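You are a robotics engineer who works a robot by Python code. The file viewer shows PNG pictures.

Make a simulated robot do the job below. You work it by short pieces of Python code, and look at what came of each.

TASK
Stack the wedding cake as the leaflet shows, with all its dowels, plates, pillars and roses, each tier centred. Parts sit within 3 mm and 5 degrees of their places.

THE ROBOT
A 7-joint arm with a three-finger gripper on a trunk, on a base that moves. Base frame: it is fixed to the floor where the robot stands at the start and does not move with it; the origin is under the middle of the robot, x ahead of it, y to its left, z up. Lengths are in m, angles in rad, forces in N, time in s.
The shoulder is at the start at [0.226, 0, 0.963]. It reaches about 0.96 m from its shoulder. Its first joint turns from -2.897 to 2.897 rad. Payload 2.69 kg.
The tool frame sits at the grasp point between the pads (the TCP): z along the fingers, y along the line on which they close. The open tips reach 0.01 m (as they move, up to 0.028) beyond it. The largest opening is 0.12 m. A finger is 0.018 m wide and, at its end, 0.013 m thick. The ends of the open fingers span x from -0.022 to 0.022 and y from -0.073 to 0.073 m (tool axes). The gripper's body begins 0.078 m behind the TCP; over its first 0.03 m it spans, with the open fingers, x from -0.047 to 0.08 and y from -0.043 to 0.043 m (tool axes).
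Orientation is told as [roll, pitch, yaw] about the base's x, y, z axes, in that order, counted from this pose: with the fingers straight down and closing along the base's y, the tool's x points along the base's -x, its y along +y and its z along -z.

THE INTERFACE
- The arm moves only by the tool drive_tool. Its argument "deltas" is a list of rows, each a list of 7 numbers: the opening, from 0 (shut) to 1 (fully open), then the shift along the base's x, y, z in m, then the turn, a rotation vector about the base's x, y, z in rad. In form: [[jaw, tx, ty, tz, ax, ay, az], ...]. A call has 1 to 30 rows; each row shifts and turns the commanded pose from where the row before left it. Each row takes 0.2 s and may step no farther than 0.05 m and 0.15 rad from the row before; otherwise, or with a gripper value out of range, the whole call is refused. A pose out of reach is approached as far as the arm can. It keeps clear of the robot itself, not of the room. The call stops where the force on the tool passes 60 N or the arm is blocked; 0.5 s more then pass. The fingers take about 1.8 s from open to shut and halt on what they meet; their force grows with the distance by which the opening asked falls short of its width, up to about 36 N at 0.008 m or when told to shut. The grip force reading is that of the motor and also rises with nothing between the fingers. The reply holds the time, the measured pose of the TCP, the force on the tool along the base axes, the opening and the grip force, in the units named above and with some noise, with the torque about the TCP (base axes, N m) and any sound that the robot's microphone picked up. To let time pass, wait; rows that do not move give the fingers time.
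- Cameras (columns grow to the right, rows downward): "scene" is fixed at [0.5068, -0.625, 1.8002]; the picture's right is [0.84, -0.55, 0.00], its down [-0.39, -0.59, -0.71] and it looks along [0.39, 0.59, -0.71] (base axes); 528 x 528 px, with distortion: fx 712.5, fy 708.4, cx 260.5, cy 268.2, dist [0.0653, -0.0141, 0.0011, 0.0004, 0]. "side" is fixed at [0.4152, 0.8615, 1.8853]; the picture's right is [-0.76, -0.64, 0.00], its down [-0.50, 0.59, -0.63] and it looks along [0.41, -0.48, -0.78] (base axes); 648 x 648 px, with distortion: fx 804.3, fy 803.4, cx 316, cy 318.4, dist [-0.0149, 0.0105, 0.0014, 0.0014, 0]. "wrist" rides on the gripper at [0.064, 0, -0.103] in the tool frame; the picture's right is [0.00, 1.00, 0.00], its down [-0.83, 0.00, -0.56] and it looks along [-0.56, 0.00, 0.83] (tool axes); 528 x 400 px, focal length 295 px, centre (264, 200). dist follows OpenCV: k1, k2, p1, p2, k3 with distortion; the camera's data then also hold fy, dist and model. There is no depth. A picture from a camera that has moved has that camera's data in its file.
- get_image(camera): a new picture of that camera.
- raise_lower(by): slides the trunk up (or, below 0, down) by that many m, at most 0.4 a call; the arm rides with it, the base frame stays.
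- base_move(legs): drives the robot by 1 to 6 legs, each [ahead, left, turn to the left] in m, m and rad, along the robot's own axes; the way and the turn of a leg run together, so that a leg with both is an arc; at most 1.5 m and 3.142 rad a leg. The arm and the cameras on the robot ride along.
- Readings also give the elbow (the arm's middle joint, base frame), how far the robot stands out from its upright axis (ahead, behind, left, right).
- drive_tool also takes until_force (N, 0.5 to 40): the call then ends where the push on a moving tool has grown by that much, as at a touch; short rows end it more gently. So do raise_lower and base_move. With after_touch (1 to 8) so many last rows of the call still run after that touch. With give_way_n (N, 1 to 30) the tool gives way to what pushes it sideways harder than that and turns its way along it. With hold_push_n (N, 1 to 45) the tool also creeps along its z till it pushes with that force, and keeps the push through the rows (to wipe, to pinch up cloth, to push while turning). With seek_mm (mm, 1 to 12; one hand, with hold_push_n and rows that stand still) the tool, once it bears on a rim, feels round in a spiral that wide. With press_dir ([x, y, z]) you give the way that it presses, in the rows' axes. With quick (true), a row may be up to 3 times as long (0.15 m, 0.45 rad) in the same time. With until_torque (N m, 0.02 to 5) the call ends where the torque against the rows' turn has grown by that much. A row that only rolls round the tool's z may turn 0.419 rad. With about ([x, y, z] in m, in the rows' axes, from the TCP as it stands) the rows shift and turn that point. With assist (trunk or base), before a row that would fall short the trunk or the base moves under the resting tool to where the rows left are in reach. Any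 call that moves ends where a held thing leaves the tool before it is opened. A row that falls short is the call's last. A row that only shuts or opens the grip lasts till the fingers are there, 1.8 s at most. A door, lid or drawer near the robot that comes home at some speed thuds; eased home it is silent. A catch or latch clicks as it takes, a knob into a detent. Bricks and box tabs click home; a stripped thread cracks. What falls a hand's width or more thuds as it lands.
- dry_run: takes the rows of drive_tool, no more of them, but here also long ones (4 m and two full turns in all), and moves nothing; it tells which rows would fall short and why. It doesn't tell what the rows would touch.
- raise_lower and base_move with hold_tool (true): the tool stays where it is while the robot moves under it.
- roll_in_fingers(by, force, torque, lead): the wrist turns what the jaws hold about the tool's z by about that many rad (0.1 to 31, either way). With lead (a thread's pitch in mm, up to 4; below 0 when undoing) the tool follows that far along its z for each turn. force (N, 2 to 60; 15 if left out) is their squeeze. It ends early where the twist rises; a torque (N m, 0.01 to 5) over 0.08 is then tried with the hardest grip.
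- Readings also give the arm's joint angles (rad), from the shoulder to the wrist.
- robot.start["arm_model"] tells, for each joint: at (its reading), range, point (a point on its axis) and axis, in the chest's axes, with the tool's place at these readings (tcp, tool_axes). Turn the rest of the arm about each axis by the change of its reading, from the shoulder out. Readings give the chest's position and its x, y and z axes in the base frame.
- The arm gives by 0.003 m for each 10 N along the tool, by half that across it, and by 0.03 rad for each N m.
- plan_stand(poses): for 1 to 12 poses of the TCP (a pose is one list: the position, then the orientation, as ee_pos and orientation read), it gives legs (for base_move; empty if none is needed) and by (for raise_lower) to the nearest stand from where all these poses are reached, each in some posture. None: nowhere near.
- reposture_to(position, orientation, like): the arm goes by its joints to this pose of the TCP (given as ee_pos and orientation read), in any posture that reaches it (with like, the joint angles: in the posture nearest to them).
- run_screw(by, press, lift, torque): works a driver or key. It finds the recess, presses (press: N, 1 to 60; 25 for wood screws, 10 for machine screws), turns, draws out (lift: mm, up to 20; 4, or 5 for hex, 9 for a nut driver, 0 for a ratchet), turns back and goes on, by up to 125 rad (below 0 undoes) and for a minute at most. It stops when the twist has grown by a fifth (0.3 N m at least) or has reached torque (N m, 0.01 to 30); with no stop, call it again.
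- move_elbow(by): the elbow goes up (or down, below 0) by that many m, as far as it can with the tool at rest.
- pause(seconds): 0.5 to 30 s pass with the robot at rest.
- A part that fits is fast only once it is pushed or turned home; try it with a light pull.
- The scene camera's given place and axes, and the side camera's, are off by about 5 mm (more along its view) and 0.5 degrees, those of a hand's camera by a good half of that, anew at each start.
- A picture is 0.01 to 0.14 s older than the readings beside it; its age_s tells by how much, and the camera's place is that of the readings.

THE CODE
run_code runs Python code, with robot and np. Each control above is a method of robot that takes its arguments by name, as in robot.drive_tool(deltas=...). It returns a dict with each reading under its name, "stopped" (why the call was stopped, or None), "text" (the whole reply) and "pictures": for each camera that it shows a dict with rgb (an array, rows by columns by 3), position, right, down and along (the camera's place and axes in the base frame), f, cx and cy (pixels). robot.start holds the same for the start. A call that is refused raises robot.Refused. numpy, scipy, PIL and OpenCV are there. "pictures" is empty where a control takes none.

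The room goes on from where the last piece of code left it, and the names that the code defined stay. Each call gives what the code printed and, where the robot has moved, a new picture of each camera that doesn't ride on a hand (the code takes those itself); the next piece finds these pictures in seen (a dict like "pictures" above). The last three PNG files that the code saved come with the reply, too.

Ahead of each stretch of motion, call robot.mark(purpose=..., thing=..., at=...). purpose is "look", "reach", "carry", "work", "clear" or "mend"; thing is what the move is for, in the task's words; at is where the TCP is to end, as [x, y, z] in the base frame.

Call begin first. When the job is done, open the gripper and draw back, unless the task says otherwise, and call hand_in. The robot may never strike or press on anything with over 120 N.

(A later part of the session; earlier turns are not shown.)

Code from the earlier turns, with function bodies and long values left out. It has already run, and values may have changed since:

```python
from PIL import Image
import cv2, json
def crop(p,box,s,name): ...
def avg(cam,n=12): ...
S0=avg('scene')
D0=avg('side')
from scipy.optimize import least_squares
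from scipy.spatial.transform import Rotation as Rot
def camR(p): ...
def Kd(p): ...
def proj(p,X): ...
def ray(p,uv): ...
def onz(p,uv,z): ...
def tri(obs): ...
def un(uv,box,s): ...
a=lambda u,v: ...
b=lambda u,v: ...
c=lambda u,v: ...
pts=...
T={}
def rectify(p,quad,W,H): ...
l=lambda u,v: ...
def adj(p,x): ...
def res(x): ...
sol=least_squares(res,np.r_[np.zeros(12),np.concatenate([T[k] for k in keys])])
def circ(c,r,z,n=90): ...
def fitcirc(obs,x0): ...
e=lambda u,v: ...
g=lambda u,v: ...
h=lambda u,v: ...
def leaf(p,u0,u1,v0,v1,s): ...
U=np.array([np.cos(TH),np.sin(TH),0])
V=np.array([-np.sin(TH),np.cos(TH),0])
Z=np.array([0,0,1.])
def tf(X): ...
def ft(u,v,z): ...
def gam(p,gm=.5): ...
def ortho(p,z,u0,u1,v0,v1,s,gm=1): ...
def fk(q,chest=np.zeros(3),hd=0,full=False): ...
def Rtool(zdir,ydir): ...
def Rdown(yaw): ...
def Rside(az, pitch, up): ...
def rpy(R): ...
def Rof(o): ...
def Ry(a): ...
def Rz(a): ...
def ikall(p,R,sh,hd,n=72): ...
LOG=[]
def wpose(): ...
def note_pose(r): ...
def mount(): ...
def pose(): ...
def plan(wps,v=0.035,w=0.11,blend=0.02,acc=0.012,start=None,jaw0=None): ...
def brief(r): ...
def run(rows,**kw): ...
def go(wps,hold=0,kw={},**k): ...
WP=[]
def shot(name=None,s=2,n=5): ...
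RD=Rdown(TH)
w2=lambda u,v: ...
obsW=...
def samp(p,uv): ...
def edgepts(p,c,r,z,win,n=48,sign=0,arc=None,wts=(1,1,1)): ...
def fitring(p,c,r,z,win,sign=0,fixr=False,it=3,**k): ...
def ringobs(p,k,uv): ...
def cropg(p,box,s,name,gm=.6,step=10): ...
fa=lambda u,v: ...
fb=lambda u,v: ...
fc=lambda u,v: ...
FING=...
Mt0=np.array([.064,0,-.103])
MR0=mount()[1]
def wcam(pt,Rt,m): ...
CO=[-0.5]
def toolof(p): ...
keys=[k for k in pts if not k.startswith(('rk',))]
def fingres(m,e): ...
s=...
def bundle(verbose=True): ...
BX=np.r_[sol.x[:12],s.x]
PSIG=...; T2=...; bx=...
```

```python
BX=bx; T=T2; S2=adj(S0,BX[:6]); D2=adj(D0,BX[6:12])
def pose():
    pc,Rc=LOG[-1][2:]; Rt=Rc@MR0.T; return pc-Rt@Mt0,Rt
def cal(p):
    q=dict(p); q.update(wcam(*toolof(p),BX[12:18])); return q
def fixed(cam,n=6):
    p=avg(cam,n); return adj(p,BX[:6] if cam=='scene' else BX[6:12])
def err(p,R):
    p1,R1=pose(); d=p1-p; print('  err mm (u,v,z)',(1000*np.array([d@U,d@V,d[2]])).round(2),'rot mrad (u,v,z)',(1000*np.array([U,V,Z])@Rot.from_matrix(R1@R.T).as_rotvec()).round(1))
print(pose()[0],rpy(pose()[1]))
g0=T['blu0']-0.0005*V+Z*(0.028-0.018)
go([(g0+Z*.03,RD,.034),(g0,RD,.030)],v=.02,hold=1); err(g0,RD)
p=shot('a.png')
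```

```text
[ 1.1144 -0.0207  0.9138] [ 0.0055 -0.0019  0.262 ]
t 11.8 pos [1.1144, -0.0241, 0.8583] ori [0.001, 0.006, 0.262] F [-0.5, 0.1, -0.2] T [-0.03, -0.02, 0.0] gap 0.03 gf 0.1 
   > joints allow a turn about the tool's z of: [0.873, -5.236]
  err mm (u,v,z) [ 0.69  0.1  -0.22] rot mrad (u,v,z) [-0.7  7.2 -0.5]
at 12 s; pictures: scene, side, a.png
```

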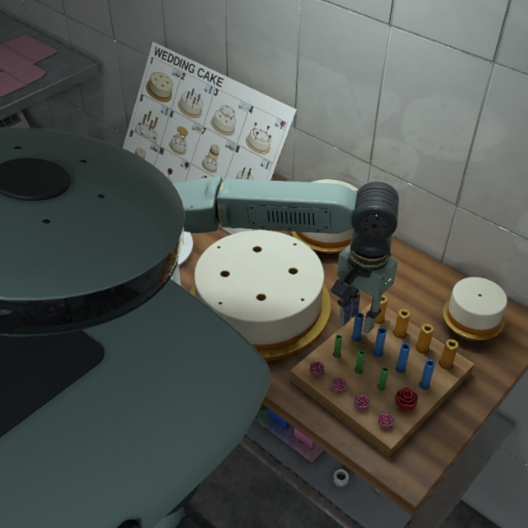

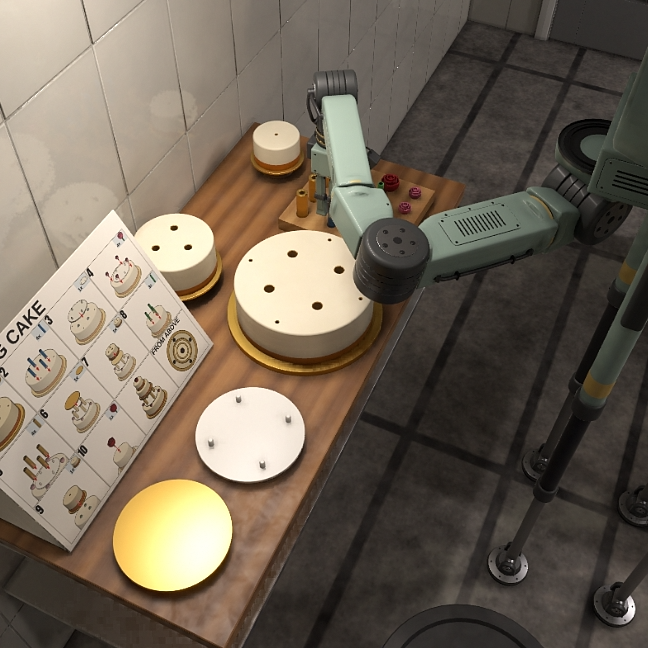

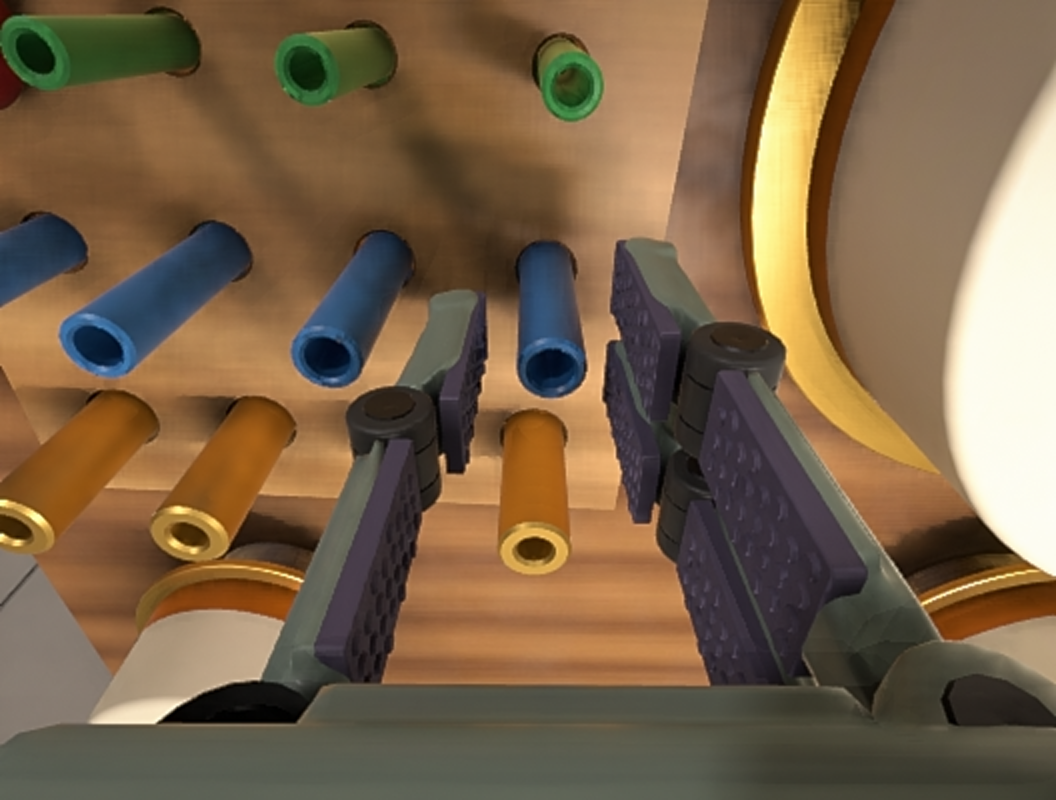

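```python
o={'blu0':w2(553,366),'blu1':w2(327,354),'blu2':w2(98,343),'grn0':w2(571,86),'grn1':w2(304,67),'grn2':w2(35,52),'pil0':w2(534,548),'pil1':w2(189,532)}
obsW[3]=o
print({k:(proj(cal(WP[3]),T[k])[0]-o[k]).round(1).tolist() for k in o})
def grip(gap,n=1): return run([[gap/.12,0,0,0,0,0,0]]*n)
grip(.009); err(g0,RD); pg=pose(); p=shot('a.png')
hv=np.r_[(T['hA']-.0005*V)[:2],g0[2]+.108]
robot.mark(purpose='carry',thing='blue dowel',at=[hv[0],hv[1],0.885])
go([(g0+Z*.03,RD,None),(g0+Z*.112,RD,None),(hv+Z*.004-V*.05,RD,None),(hv,RD,None)],v=.03,hold=1); err(hv,RD)
p=shot('b.png')
```

```text
{'blu0': [-0.8, -2.8], 'blu1': [-0.9, -2.2], 'blu2': [-1.4, -2.5], 'grn0': [-0.4, -3.5], 'grn1': [0.8, -3.0], 'grn2': [-0.4, -4.2], 'pil0': [0.2, -2.3], 'pil1': [86.6, 2.2]}
t 12.8 pos [1.1144, -0.0243, 0.8583] ori [0.002, 0.005, 0.261] F [-0.1, 0.0, 0.7] T [0.0, -0.01, -0.03] gap 0.0147 gf 20.1 
   > mean force: [-0.13, -0.03, 0.19]
   > joints allow a turn about the tool's z of: [0.873, -5.236]
  err mm (u,v,z) [ 0.69 -0.01 -0.2 ] rot mrad (u,v,z) [-0.8  7.  -0.6]
t 15.6 pos [1.0795, 0.1291, 0.9664] ori [-0.004, -0.008, 0.262] F [0.4, 0.4, -0.6] T [0.03, 0.0, 0.0] gap 0.0147 gf 20.2 
   > joints allow a turn about the tool's z of: [0.524, -1.571]
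  err mm (u,v,z) [0.22 0.54 2.86] rot mrad (u,v,z) [-3.9 -8.   1.6]
at 16 s; pictures: scene, side, a.png, b.png
```

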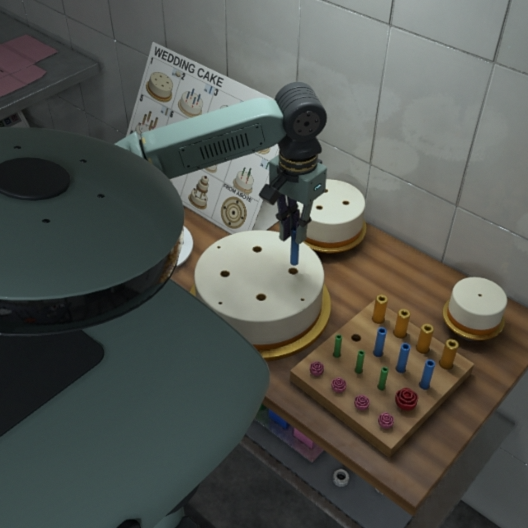

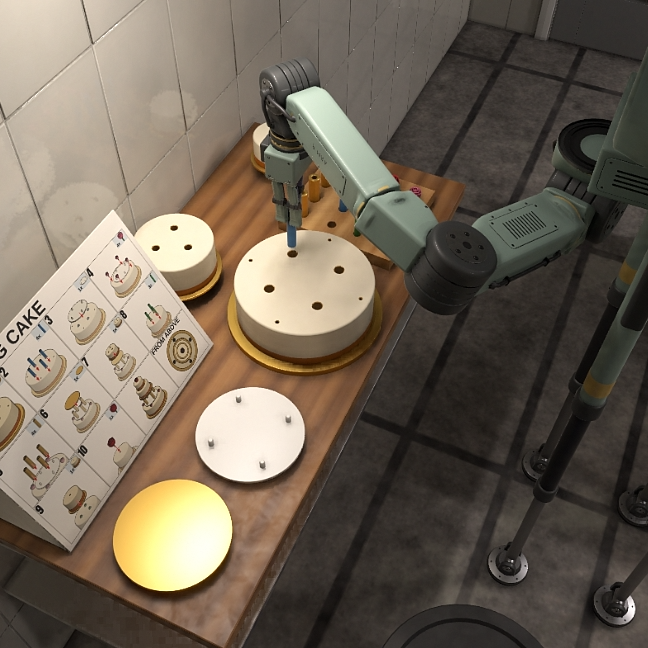

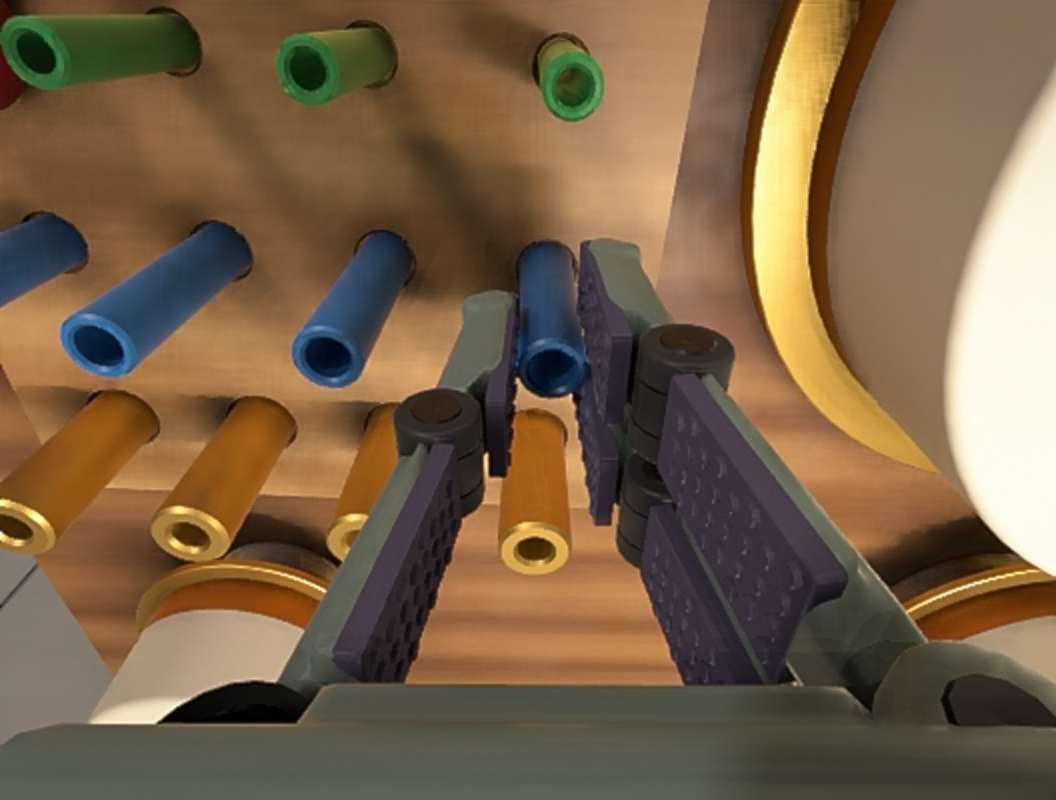

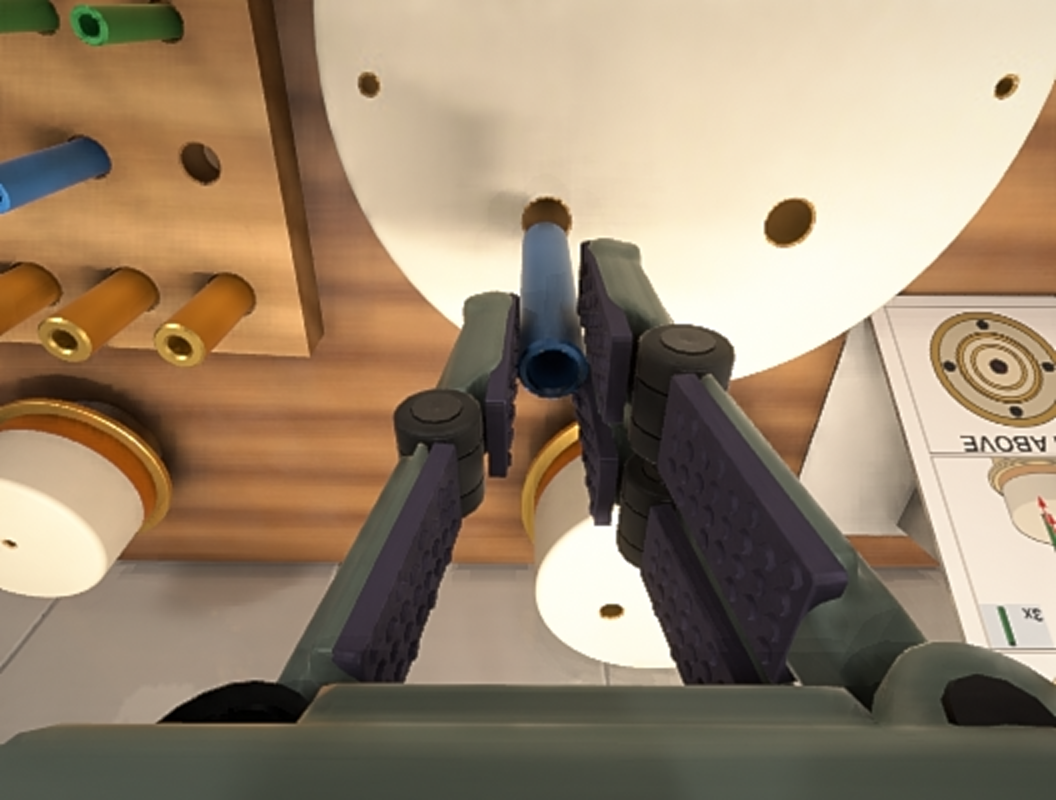

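```python
obsW[3]['pil2']=w2(19,524); obsW[3]['pil1']=w2(189,532)
obsW[3]={'blu0':w2(553,366),'blu1':w2(327,354),'blu2':w2(98,343),'grn0':w2(571,86),'grn1':w2(304,67),'grn2':w2(35,52),'pil0':w2(534,548),'pil2':w2(189,532),'pil3':w2(19,524)}
print(len(WP))
obsW[5]={'rA':w2(369,84),'rD':w2(1006,86),'hD':w2(790,222),'grn0':w2(91,24),'pil0':w2(180,343),'pil1':w2(65,339),'top':w2(10,544),'mA':w2(611,611)}
for i in (3,5):
    o=obsW[i]; print({k:(proj(cal(WP[i]),T[k])[0]-o[k]).round(1).tolist() for k in o})
    for k in ('rA','rB','rC','rD','hA','hB','hC','hD','mA','mB','mC'): print(k,2*proj(cal(WP[i]),T[k])[0].round(0),end='; ')
    print()
for p,Rt,pc,Rc in LOG: print(p,(1000*(pc-Rc@MR0.T@Mt0-p)).round(1),(1000*Rot.from_matrix(Rc@MR0.T@Rt.T).as_rotvec()).round(1))
```

```text
6
{'blu0': [-0.8, -2.8], 'blu1': [-0.9, -2.2], 'blu2': [-1.4, -2.5], 'grn0': [-0.4, -3.5], 'grn1': [0.8, -3.0], 'grn2': [-0.4, -4.2], 'pil0': [0.2, -2.3], 'pil2': [-1.1, -1.4], 'pil3': [-3.7, -0.9]}
rA [1094.  186.]; rB [ 2976. -1098.]; rC [2252.  184.]; rD [1270.  574.]; hA [1254.  394.]; hB [1688. -148.]; hC [2338. -150.]; hD [1662.  392.]; mA [1020.  852.]; mB [1166.  798.]; mC [1156.  856.]; 
{'rA': [-0.6, -1.5], 'rD': [-181.0, 134.9], 'hD': [-3.2, -2.8], 'grn0': [-0.4, -0.9], 'pil0': [-0.3, -1.5], 'pil1': [0.1, -2.4], 'top': [0.1, -3.3], 'mA': [-1.8, -2.4]}
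rA [368.  80.]; rB [ 748. -428.]; rC [996.  82.]; rD [644. 356.]; hA [542. 216.]; hB [548. -96.]; hC [860. -96.]; hD [784. 216.]; mA [606. 606.]; mB [674. 548.]; mC [706. 610.]; 
[ 0.3269 -0.4188  1.0143] [-1.2  0.1  2.1] [ 0.3 -1.2 -1.2]
[ 0.8984 -0.5123  1.0745] [-0.3 -0.2  0.5] [-2.2 -0.2  0.3]
[ 1.04   -0.1723  1.0003] [-0.1  1.1 -0.7] [-0.1  1.8 -0.2]
[ 1.115  -0.0218  0.9159] [-0.6  1.1 -2.1] [ 1.7 -0.5  1. ]
[ 1.1144 -0.0241  0.8583] [ 0.4  0.9 -1.7] [-2.   0.7 -0.7]
[ 1.1144 -0.0243  0.8583] [ 0.5  1.  -1.6] [-3.2  1.2  0.3]
[1.0795 0.1291 0.9664] [-0.2  2.1  1.3] [0.1 0.  1.4]
at 16 s; pictures: none, as the robot has not moved
```

```python
obsW[5]['rC']=obsW[5].pop('rD')
EE={0:1,1:2,2:3,3:4,4:5,5:6}
for PSIG in [(.001,.002),(.0001,.0001)]:
    bx,T2=bundle()
    for k in ['blu0','blu3','pil0','hA','hC','top']: print(k,T2[k],T2[k]-T[k])
_to=toolof
def toolof(p):
    i=[id(w) for w in WP].index(id(p)); return LOG[EE[i]][0],LOG[EE[i]][1]
for PSIG in [(.001,.002),(.0001,.0005)]:
    bx,T2=bundle()
toolof=_to
```

```text
rms 0.5456696948116173 max 2.193751893203234 cost 46.94313489463971
cams [-0.0013 -0.0032 -0.0006  0.0022 -0.0029 -0.     -0.0002  0.0021  0.0015  0.0002  0.0042 -0.002 ]
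mount [ 0.0019 -0.0046 -0.0013  0.0052  0.0037  0.0014] fing [ 0.0285  0.0463  0.013   0.0086  0.0001  0.0018 -0.0001  0.0015]
[[-0.07  0.02 -0.16 -0.24  0.45  0.15]
 [ 0.16  0.12  0.35  0.45  0.17 -0.33]
 [ 0.39  0.49  0.81  0.26  0.13  1.05]
 [-0.47  0.17  0.29 -2.64 -2.18 -1.32]
 [ 0.05 -0.79 -1.61  0.33  1.46  0.59]]
blu0 [ 1.1151 -0.0222  0.8468] [ 0.001   0.0008 -0.0001]
blu3 [ 1.1466 -0.1694  0.8467] [ 0.0011  0.0003 -0.0001]
pil0 [ 1.179  -0.0087  0.8402] [ 0.0013  0.0006 -0.    ]
hA [1.08   0.1322 0.8497] [0.001  0.0011 0.0001]
hC [0.9687 0.196  0.8497] [0.0007 0.0012 0.0001]
top [ 1.3296 -0.1028  0.847 ] [0.0017 0.0006 0.0003]
rms 0.7968649435891659 max 4.989229686417334 cost 86.59874386220903
cams [-0.0021 -0.0051  0.0011  0.0033 -0.0018 -0.0011  0.0008  0.0083  0.0039 -0.001   0.0051 -0.0045]
mount [ 0.0017 -0.0045 -0.0011  0.0051  0.0041  0.0023] fing [ 0.0285  0.0462  0.0129  0.0086  0.      0.0017 -0.0002  0.0013]
[[-0.02 -0.01 -0.03 -0.01  0.01  0.  ]
 [ 0.04 -0.02  0.02 -0.   -0.01 -0.01]
 [ 0.5   0.2   0.19  0.01 -0.02  0.02]
 [-0.28 -0.1   0.01 -0.01 -0.01 -0.02]
 [-0.05 -0.03 -0.2   0.01  0.02 -0.  ]]
blu0 [ 1.1153 -0.0224  0.8461] [ 0.0013  0.0007 -0.0008]
blu3 [ 1.1466 -0.1697  0.846 ] [ 0.0011  0.     -0.0008]
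pil0 [ 1.1795 -0.0088  0.8395] [ 0.0018  0.0004 -0.0008]
hA [1.0806 0.1329 0.8488] [ 0.0015  0.0018 -0.0007]
hC [0.9691 0.1972 0.8488] [ 0.0011  0.0024 -0.0007]
top [ 1.3299 -0.1034  0.8465] [ 0.002  -0.0001 -0.0003]
rms 0.5472619096878176 max 2.451119925863989 cost 46.90914816341733
cams [-0.001  -0.0021 -0.0011  0.0015 -0.0034 -0.0007  0.0014 -0.0001  0.0005 -0.0002  0.004  -0.0025]
mount [ 0.002  -0.0046 -0.0014  0.0052  0.0036  0.0015] fing [ 0.0285  0.0464  0.013   0.0086  0.0001  0.0018 -0.      0.0015]
[[ 0.13 -0.15 -0.15 -0.4   0.26 -0.33]
 [ 0.    0.27  0.27  0.65  0.66 -0.57]
 [-0.16  0.42 -0.28  0.88  0.02  1.43]
 [-0.06 -0.22 -0.09 -3.05 -1.99 -1.86]
 [ 0.06 -0.22  0.28  0.04  1.07  1.26]]
rms 0.6578005680380337 max 4.5769435366246904 cost 62.98256160283124
cams [-0.0021 -0.0024 -0.0012  0.0015 -0.0041 -0.0013  0.0009  0.0016  0.0005 -0.0005  0.0034 -0.0033]
mount [ 0.0019 -0.0045 -0.0012  0.0053  0.0033  0.0017] fing [ 0.0284  0.0463  0.013   0.0086  0.0001  0.0017 -0.0001  0.0014]
[[ 0.01 -0.02 -0.02 -0.36  0.13 -0.24]
 [ 0.    0.03  0.03  0.25 -0.   -0.01]
 [-0.02  0.29 -0.1   0.57  0.13  0.4 ]
 [-0.02 -0.26  0.06 -0.4  -0.17 -0.33]
 [ 0.03 -0.01  0.03 -0.12 -0.08  0.17]]
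at 16 s; pictures: none, as the robot has not moved
```

```python
def toolest(i=-1):
    p,Rt,pc,Rc=LOG[i]; return p.copy(),Rot.from_matrix([Rt,Rt,Rc@MR0.T]).mean().as_matrix()
def pose(): return toolest()
for i,j in EE.items(): WP[i]['tool']=toolest(j)
def toolof(p): return p['tool']
PSIG=(.0003,.0015); BX,T=bundle(); S2=adj(S0,BX[:6]); D2=adj(D0,BX[6:12])
for k in T: print(k,T[k],tf(T[k])[0])
def ring3(c,ax,r,n=60):
    ax=np.array(ax,float)/np.linalg.norm(ax); a=np.cross(ax,[1,0,0.01]); a/=np.linalg.norm(a); b=np.cross(ax,a); t=np.linspace(0,2*np.pi,n,endpoint=False)
    return c+r*(np.cos(t)[:,None]*a+np.sin(t)[:,None]*b)
def view(p,cen,hw,hh,s,curves=(),gm=1,name=None):
    u,v=proj(p,cen)[0] if len(cen)==3 else cen; box=(int(u-hw),int(v-hh),int(u-hw)+2*hw,int(v-hh)+2*hh)
    im=np.ascontiguousarray(cropg(p,box,s,None,gm))
    for n,X in enumerate(curves):
        uv=(proj(p,X)-box[:2]+.5)*s-.5
        for q in uv: cv2.circle(im,(int(q[0]*16),int(q[1]*16)),14,[(255,0,0),(0,255,0),(255,0,255),(0,255,255)][n%4],-1,cv2.LINE_AA,4)
    if name: Image.fromarray(im).save(name); print(name,'box',box,'s',s)
    return im
def side_by(ims,name):
    H=max(i.shape[0] for i in ims); Image.fromarray(np.hstack([np.pad(i,((0,H-i.shape[0]),(0,6),(0,0))) for i in ims])).save(name)
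pg=toolest(5); top_t=pg[1].T@(T['blu0']-pg[0]); ax_t=pg[1].T@(-Z); print(top_t,ax_t)
p,R=pose(); tp=p+R@top_t; bt=tp+R@ax_t*.08; print(bt,T['hA'])
cv=[ring3(tp,R@ax_t,.008,30),ring3(bt,R@ax_t,.008,30),ring3(T['hA'],Z,.01,30)]
s_=fixed('scene'); d_=fixed('side')
side_by([view(cal(WP[-1]),(275,150),35,62,8,cv),view(s_,bt,18,31,16,cv),view(d_,bt,18,31,16,cv)],'a.png')
```

```text
rms 0.561118515948375 max 2.716423301575964 cost 49.10472069983345
cams [-0.0015 -0.0026 -0.0013  0.0017 -0.0039 -0.0008  0.0009  0.0004  0.0006 -0.0002  0.0036 -0.0027]
mount [ 0.002  -0.0045 -0.0012  0.0053  0.0031  0.0017] fing [ 0.0285  0.0463  0.013   0.0086  0.0001  0.0018 -0.0001  0.0015]
[[ 0.02 -0.04 -0.03 -0.52  0.23 -0.41]
 [ 0.03  0.09  0.11  0.93  0.05 -0.23]
 [-0.08  0.31 -0.21  0.81  0.41  1.13]
 [ 0.   -0.25 -0.   -1.75 -1.2  -1.35]
 [ 0.04 -0.09  0.13 -0.3   0.5   0.67]]
pil0 [ 1.179  -0.01    0.8415] [ 0.1045 -0.2081  0.8415]
pil1 [ 1.1895 -0.0591  0.8414] [ 0.102  -0.2583  0.8414]
pil2 [ 1.2001 -0.1084  0.8414] [ 0.0994 -0.3086  0.8414]
pil3 [ 1.2105 -0.1567  0.8413] [ 0.097  -0.358   0.8413]
blu0 [ 1.1151 -0.0235  0.848 ] [ 0.0393 -0.2046  0.848 ]
blu1 [ 1.1257 -0.0728  0.8479] [ 0.0367 -0.255   0.8479]
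blu2 [ 1.1361 -0.1218  0.848 ] [ 0.0341 -0.3051  0.848 ]
blu3 [ 1.1465 -0.1705  0.848 ] [ 0.0316 -0.3548  0.848 ]
grn0 [ 1.0617 -0.0352  0.836 ] [-0.0153 -0.2021  0.836 ]
grn1 [ 1.0718 -0.0845  0.8361] [-0.0183 -0.2523  0.8361]
grn2 [ 1.0823 -0.1332  0.8361] [-0.0208 -0.3021  0.8361]
ros0 [ 1.0075 -0.0474  0.8028] [-0.0708 -0.1999  0.8028]
ros1 [ 1.0176 -0.0959  0.8031] [-0.0737 -0.2493  0.8031]
ros2 [ 1.0286 -0.1445  0.8026] [-0.0756 -0.2991  0.8026]
ros3 [ 1.0391 -0.1933  0.8024] [-0.0781 -0.349   0.8024]
red [ 1.0923 -0.1825  0.8128] [-0.0239 -0.3523  0.8128]
top [ 1.3293 -0.1041  0.8484] [ 0.2253 -0.3379  0.8484]
hA [1.0803 0.1306 0.8507] [ 0.0456 -0.0468  0.8507]
hB [0.9928 0.1072 0.8506] [-0.045  -0.0467  0.8506]
hC [0.9692 0.1944 0.8506] [-0.0453  0.0436  0.8506]
hD [1.0565 0.2178 0.8506] [0.0451 0.0436 0.8506]
rA [1.0522 0.0613 0.8506] [ 0.0005 -0.1065  0.8506]
rB [0.923  0.1351 0.8506] [-0.1052 -0.0017  0.8506]
rC [0.9975 0.2638 0.8505] [0.     0.1033 0.8505]
rD [1.1266 0.1894 0.8506] [ 0.1055 -0.0019  0.8506]
mA [1.2803 0.2264 0.8606] [ 0.2635 -0.006   0.8606]
mB [1.2258 0.2444 0.8606] [0.2155 0.0255 0.8606]
mC [1.2683 0.2824 0.8606] [0.2665 0.0512 0.8606]
pA [0.9764 0.3849 0.7864] [0.011  0.2257 0.7864]
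pB [0.8881 0.3616 0.7864] [-0.0803  0.2261  0.7864]
pC [0.8659 0.4493 0.7864] [-0.079   0.3165  0.7864]
pD [0.9532 0.4736 0.7864] [0.0115 0.3174 0.7864]
[-0.001   0.0006  0.0103] [-0.0057 -0.0011  1.    ]
[1.0815 0.1298 0.8761] [1.0803 0.1306 0.8507]
at 16 s; pictures: a.png
```

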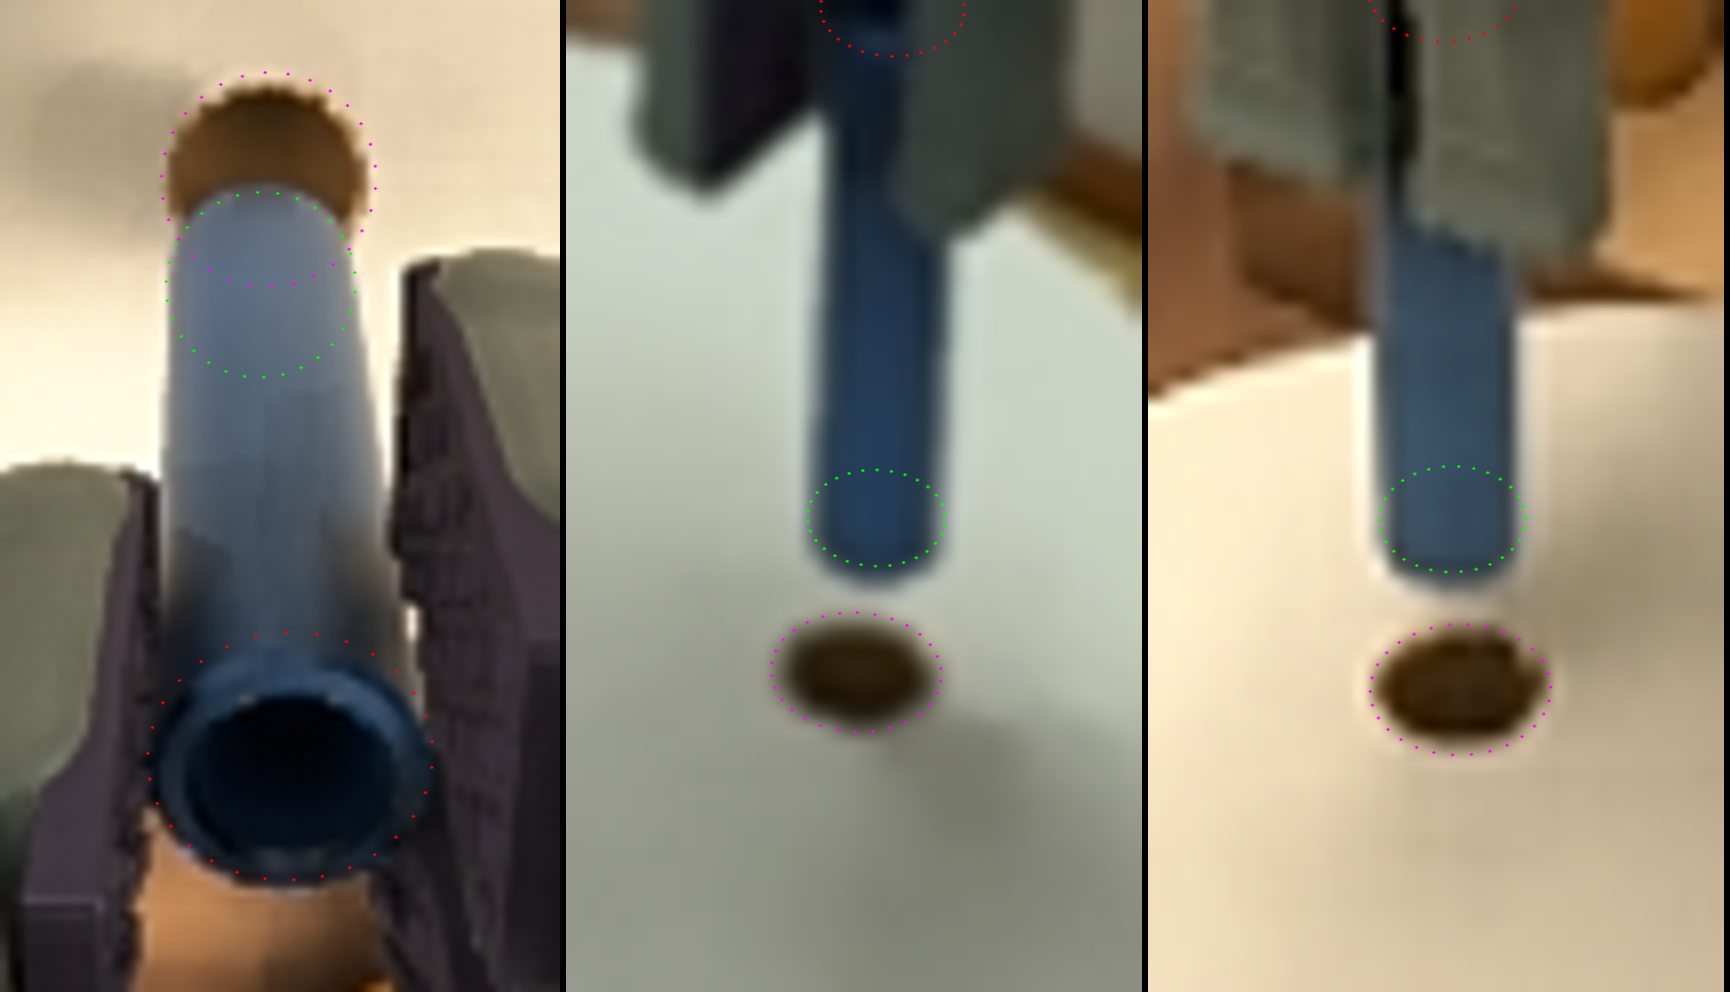

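```python
CMDR=[Rot.from_rotvec([.0001,-.0037,0]).as_matrix()@RD]
_run=run
def run(rows,**kw):
    r=_run(rows,**kw)
    for x in np.array(rows,float): CMDR[0]=Rot.from_rotvec(x[4:]).as_matrix()@CMDR[0]
    if r['stopped']: CMDR[0]=pose()[1]
    return r
def go(wps,hold=0,kw={},**k):
    rows=plan(wps,start=(pose()[0],CMDR[0]),**k)
    if hold: rows=np.vstack([rows]+[np.r_[rows[-1,0],np.zeros(6)]]*hold)
    return run(rows,**kw)
def brief(r):
    print('t',r['time'],'pos',r['ee_pos'],'ori',r['orientation'],'F',r['force'],'T',r['torque'],'gap',r['finger_gap'],'gf',r['finger_force'],'STOP '+str(r['stopped']) if r['stopped'] else '')
    known=('time','ee_pos','orientation','force','torque','finger_','joint angles','elbow','trunk travel','robot x','stands out','chest ','joints allow')
    for ln in r['text'].split('\n'):
        if not ln.startswith(known): print('   >',ln)
RG=Rot.from_rotvec([-.0025,.0029,0]).as_matrix()@RD
LB=.083
tg=T['hA']+(pg[0]-T['blu0'])+Z*LB   # TCP with the dowel's foot level with the icing
go([(tg+Z*.003,RG,None)],v=.012,hold=1); err(tg,RD)
p,R=pose(); bt=p+R@(top_t+ax_t*LB); print('foot-hole',1000*(bt-T['hA']))
cv=[ring3(bt,R@ax_t,.008,30),ring3(T['hA'],Z,.009,30)]
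w_=shot(); s_=fixed('scene'); d_=fixed('side')
side_by([view(cal(w_),bt,25,30,12,cv),view(s_,bt,14,18,20,cv),view(d_,bt,14,18,20,cv)],'a.png')
```

```text
t 16.5 pos [1.0799, 0.1305, 0.9464] ori [-0.001, 0.006, 0.261] F [-0.3, -0.6, -0.5] T [0.0, -0.01, 0.01] gap 0.0147 gf 19.7 
  err mm (u,v,z) [0.48 0.6  2.46] rot mrad (u,v,z) [-0.9  6.4 -0.7]
foot-hole [0.2834 0.5059 2.4564]
at 16 s; pictures: scene, side, a.png
```

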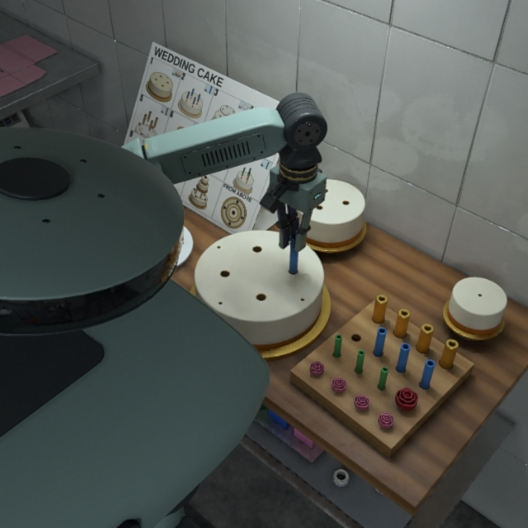

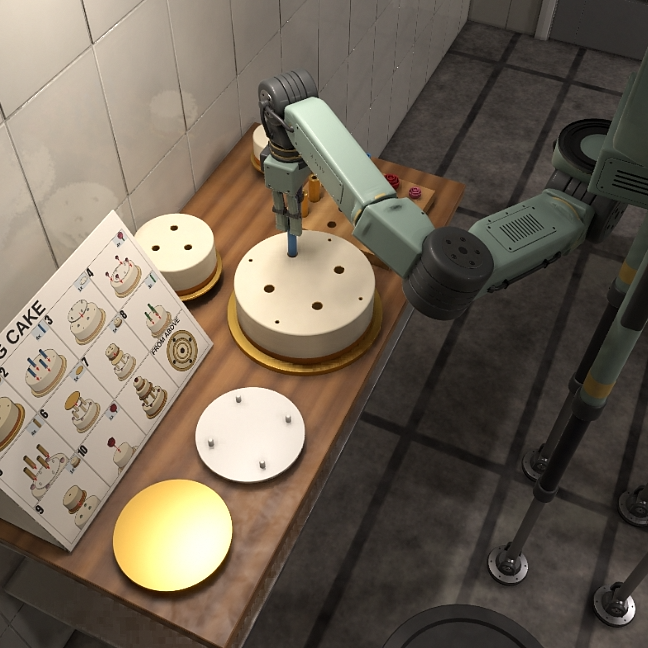

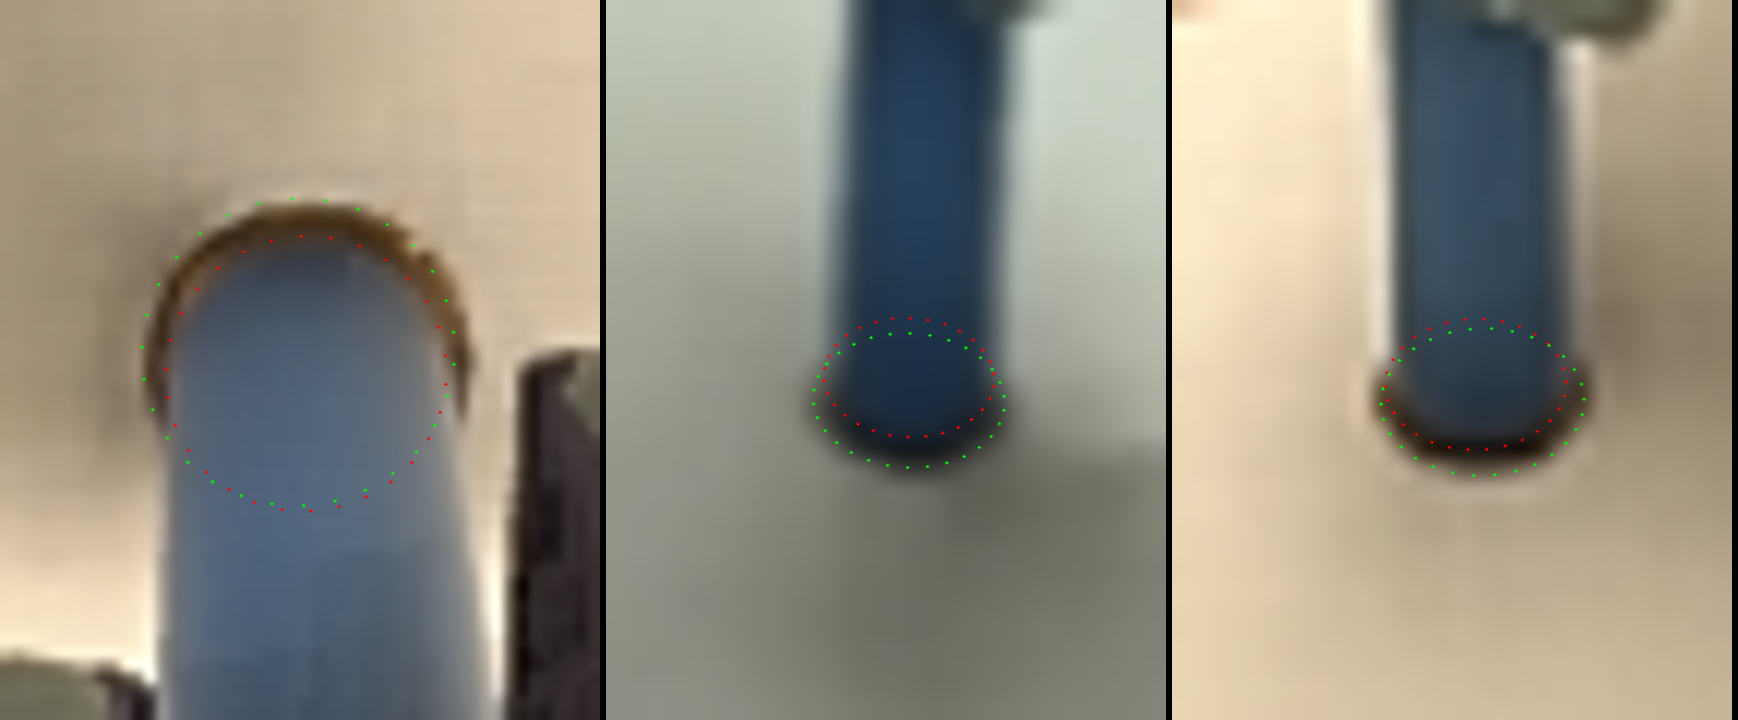

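```python
p,R=pose()
r=go([(np.r_[p[:2]-[.0001,.0001],.882],None,None)],v=.005,acc=.005,kw=dict(until_force=6))
w_=shot('a.png')
```

```text
t 19.6 pos [1.0797, 0.1315, 0.8825] ori [-0.001, 0.006, 0.261] F [-0.8, 0.8, -1.1] T [-0.05, -0.02, 0.0] gap 0.0147 gf 19.9
at 20 s; pictures: scene, side, a.png
```

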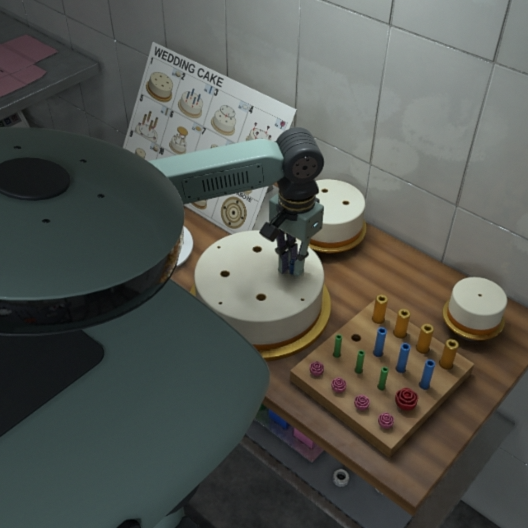

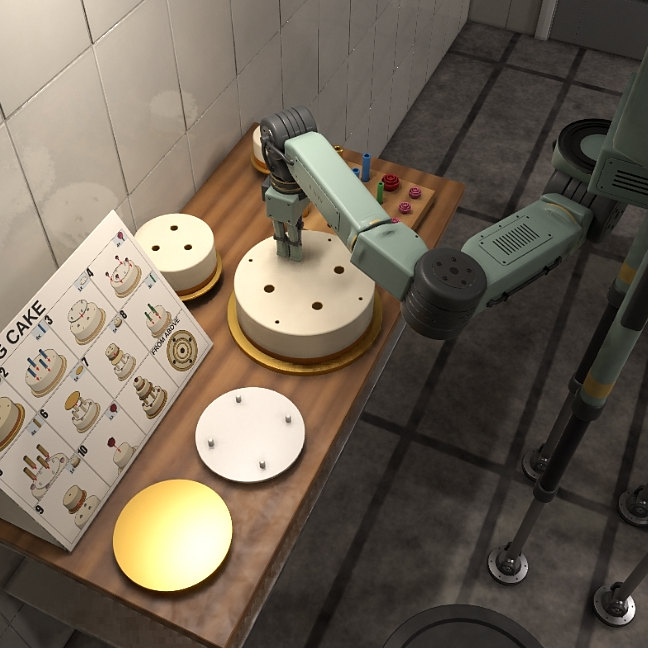

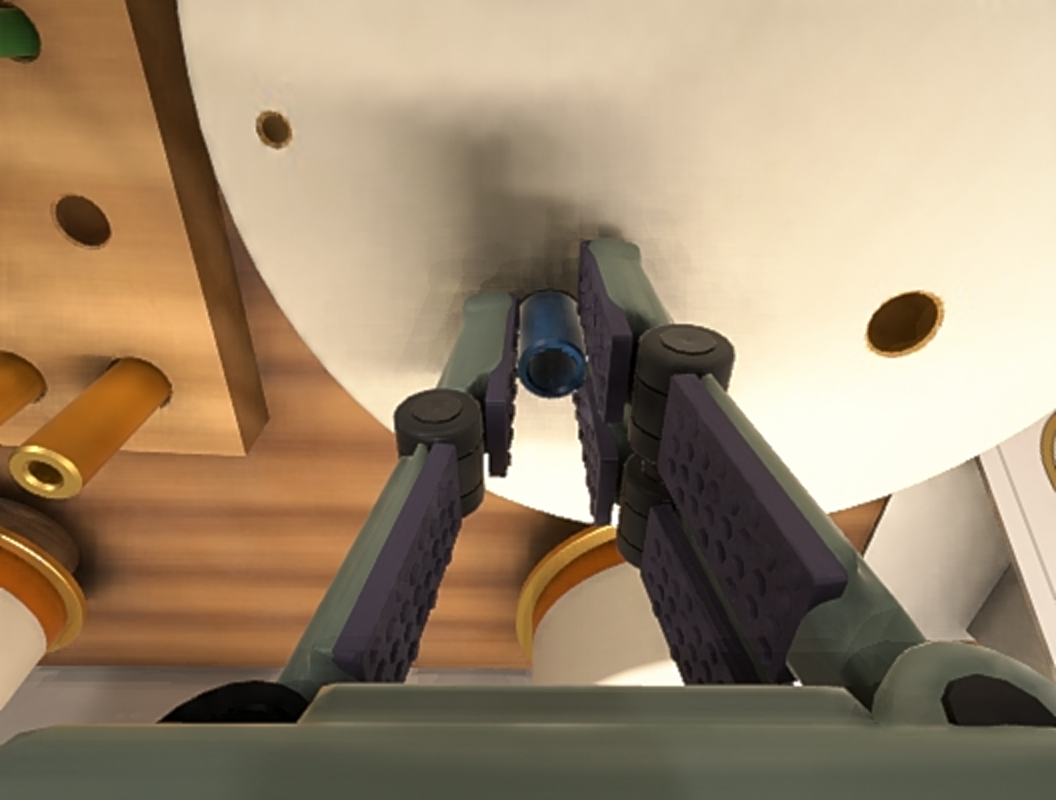

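```python
robot.mark(purpose='clear',thing='blue dowel',at=[1.08,0.131,0.92])
grip(.030)
w_=shot()
cv=[ring3(T['hA']+Z*.002,Z,.008,30),ring3(T['hA'],Z,.009,30)]
side_by([view(cal(w_),T['hA'],50,50,8,cv),view(fixed('scene'),T['hA'],25,25,16,cv)],'a.png')
```

```text
t 20.4 pos [1.0797, 0.1314, 0.8825] ori [-0.001, 0.006, 0.261] F [0.6, 0.4, -0.3] T [0.01, 0.0, -0.02] gap 0.03 gf 0.1 
   > mean force: [0.06, 0.26, -0.02]
at 20 s; pictures: scene, side, a.png
```

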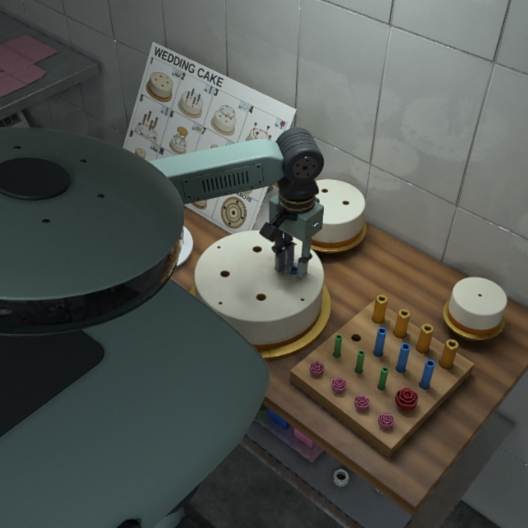

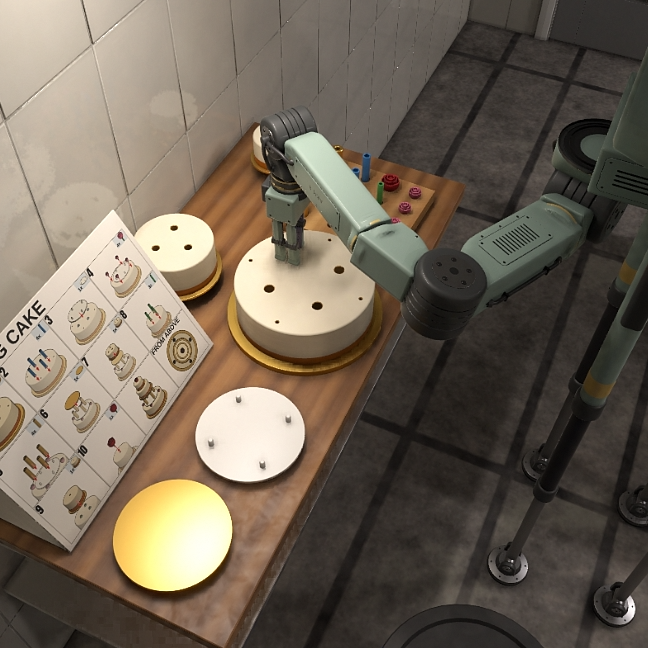

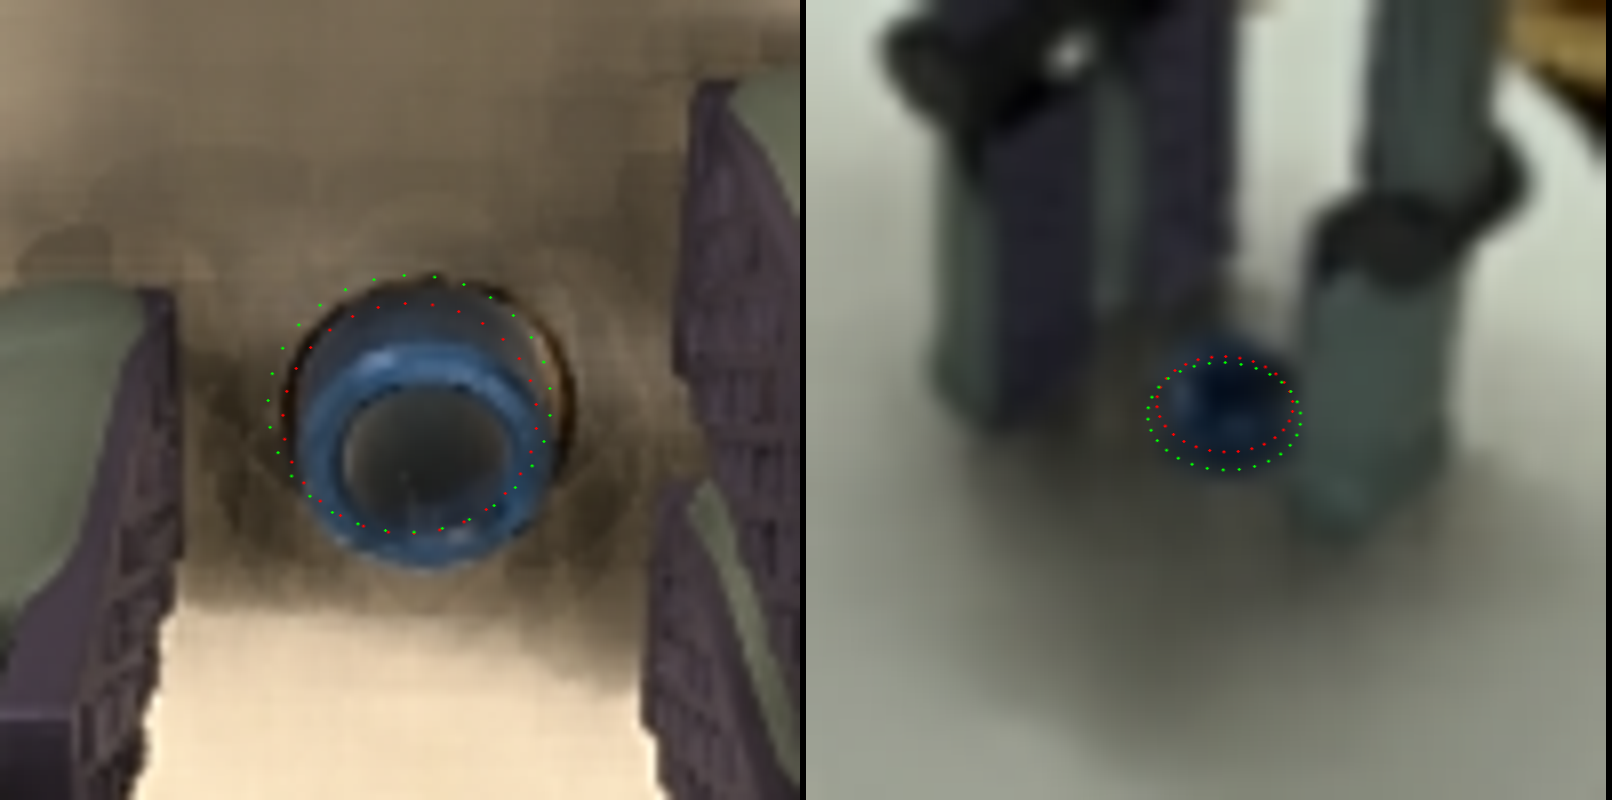

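```python
o={'rA':w2(274,129),'hD':w2(905,323),'pil0':w2(44,472)}
print({k:(proj(cal(WP[-2]),T[k])[0]-o[k]).round(1).tolist() for k in o})
s_=fixed('scene',12); d_=fixed('side',12)
for p0,p1,nm in ((S2,s_,'scene'),(D2,d_,'side')):
    for k in ('hB','hC','hD','rB','rC'):
        a0=ringobs(p0,k,proj(p0,T[k])); a1=ringobs(p1,k,proj(p1,T[k])); print(nm,k,(1000*(a0[0][:2]-T[k][:2])).round(2),(1000*(a1[0][:2]-a0[0][:2])).round(2))
p,Rt,pc,Rc=LOG[-1]
for p,Rt,pc,Rc in LOG[-4:]: print(p,(1000*(pc-Rc@MR0.T@Mt0-p)).round(1),(1000*Rot.from_matrix(Rc@MR0.T@Rt.T).as_rotvec()).round(1))
def refine(p,o,prior=(.001,.002)):
    c=cal(p); ks=list(o); X=np.array([T[k] for k in ks]); uv=np.array([o[k] for k in ks])
    s=least_squares(lambda x:np.r_[(proj(adj(c,x),X)-uv).ravel()/.4,x[:3]/prior[0],x[3:]/prior[1]],np.zeros(6)); print('refine',(1000*s.x).round(2),np.abs(s.fun[:-6]).max()*.4); return adj(c,s.x)
c_=refine(WP[-1],o)
cv=[ring3(T['hA']+Z*.004,Z,.008,30),ring3(T['hA'],Z,.009,30),ring3(T['hA']+Z*.008,Z,.008,30)]
side_by([view(c_,T['hA'],30,30,14,cv),view(s_,T['hA'],14,14,30,cv,gm=.6)],'a.png')
```

```text
{'rA': [-3.5, -0.6], 'hD': [-2.7, -0.8], 'pil0': [-1.2, -0.1]}
scene hB [-0.13 -0.35] [-0.06  0.09]
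scene hC [-0.03  0.01] [-0.05 -0.08]
scene hD [0.2  0.07] [-0.05  0.01]
scene rB [0.46 0.22] [ 0.12 -0.02]
scene rC [0.1  0.42] [ 0.02 -0.06]
side hB [ 0.3  -0.01] [-0.05 -0.14]
side hC [ 0.39 -0.09] [0.08 0.1 ]
side hD [0.61 0.17] [0.03 0.01]
side rB [ 0.78 -0.04] [ 0.05 -0.15]
side rC [ 0.56 -0.21] [0.05 0.01]
[1.0795 0.1291 0.9664] [-0.2  2.1  1.3] [0.1 0.  1.4]
[1.0799 0.1305 0.9464] [-2.   0.4 -0.2] [0.  1.3 0.2]
[1.0797 0.1315 0.8825] [-0.2 -0.9 -0.7] [-1.3 -1.2  1.4]
[1.0797 0.1314 0.8825] [-0.2 -0.8 -0.7] [-1.4 -1.4  1.4]
refine [ 0.27 -1.35 -0.21 -0.01  0.59  1.58] 0.35965201171876515
at 20 s; pictures: a.png
```

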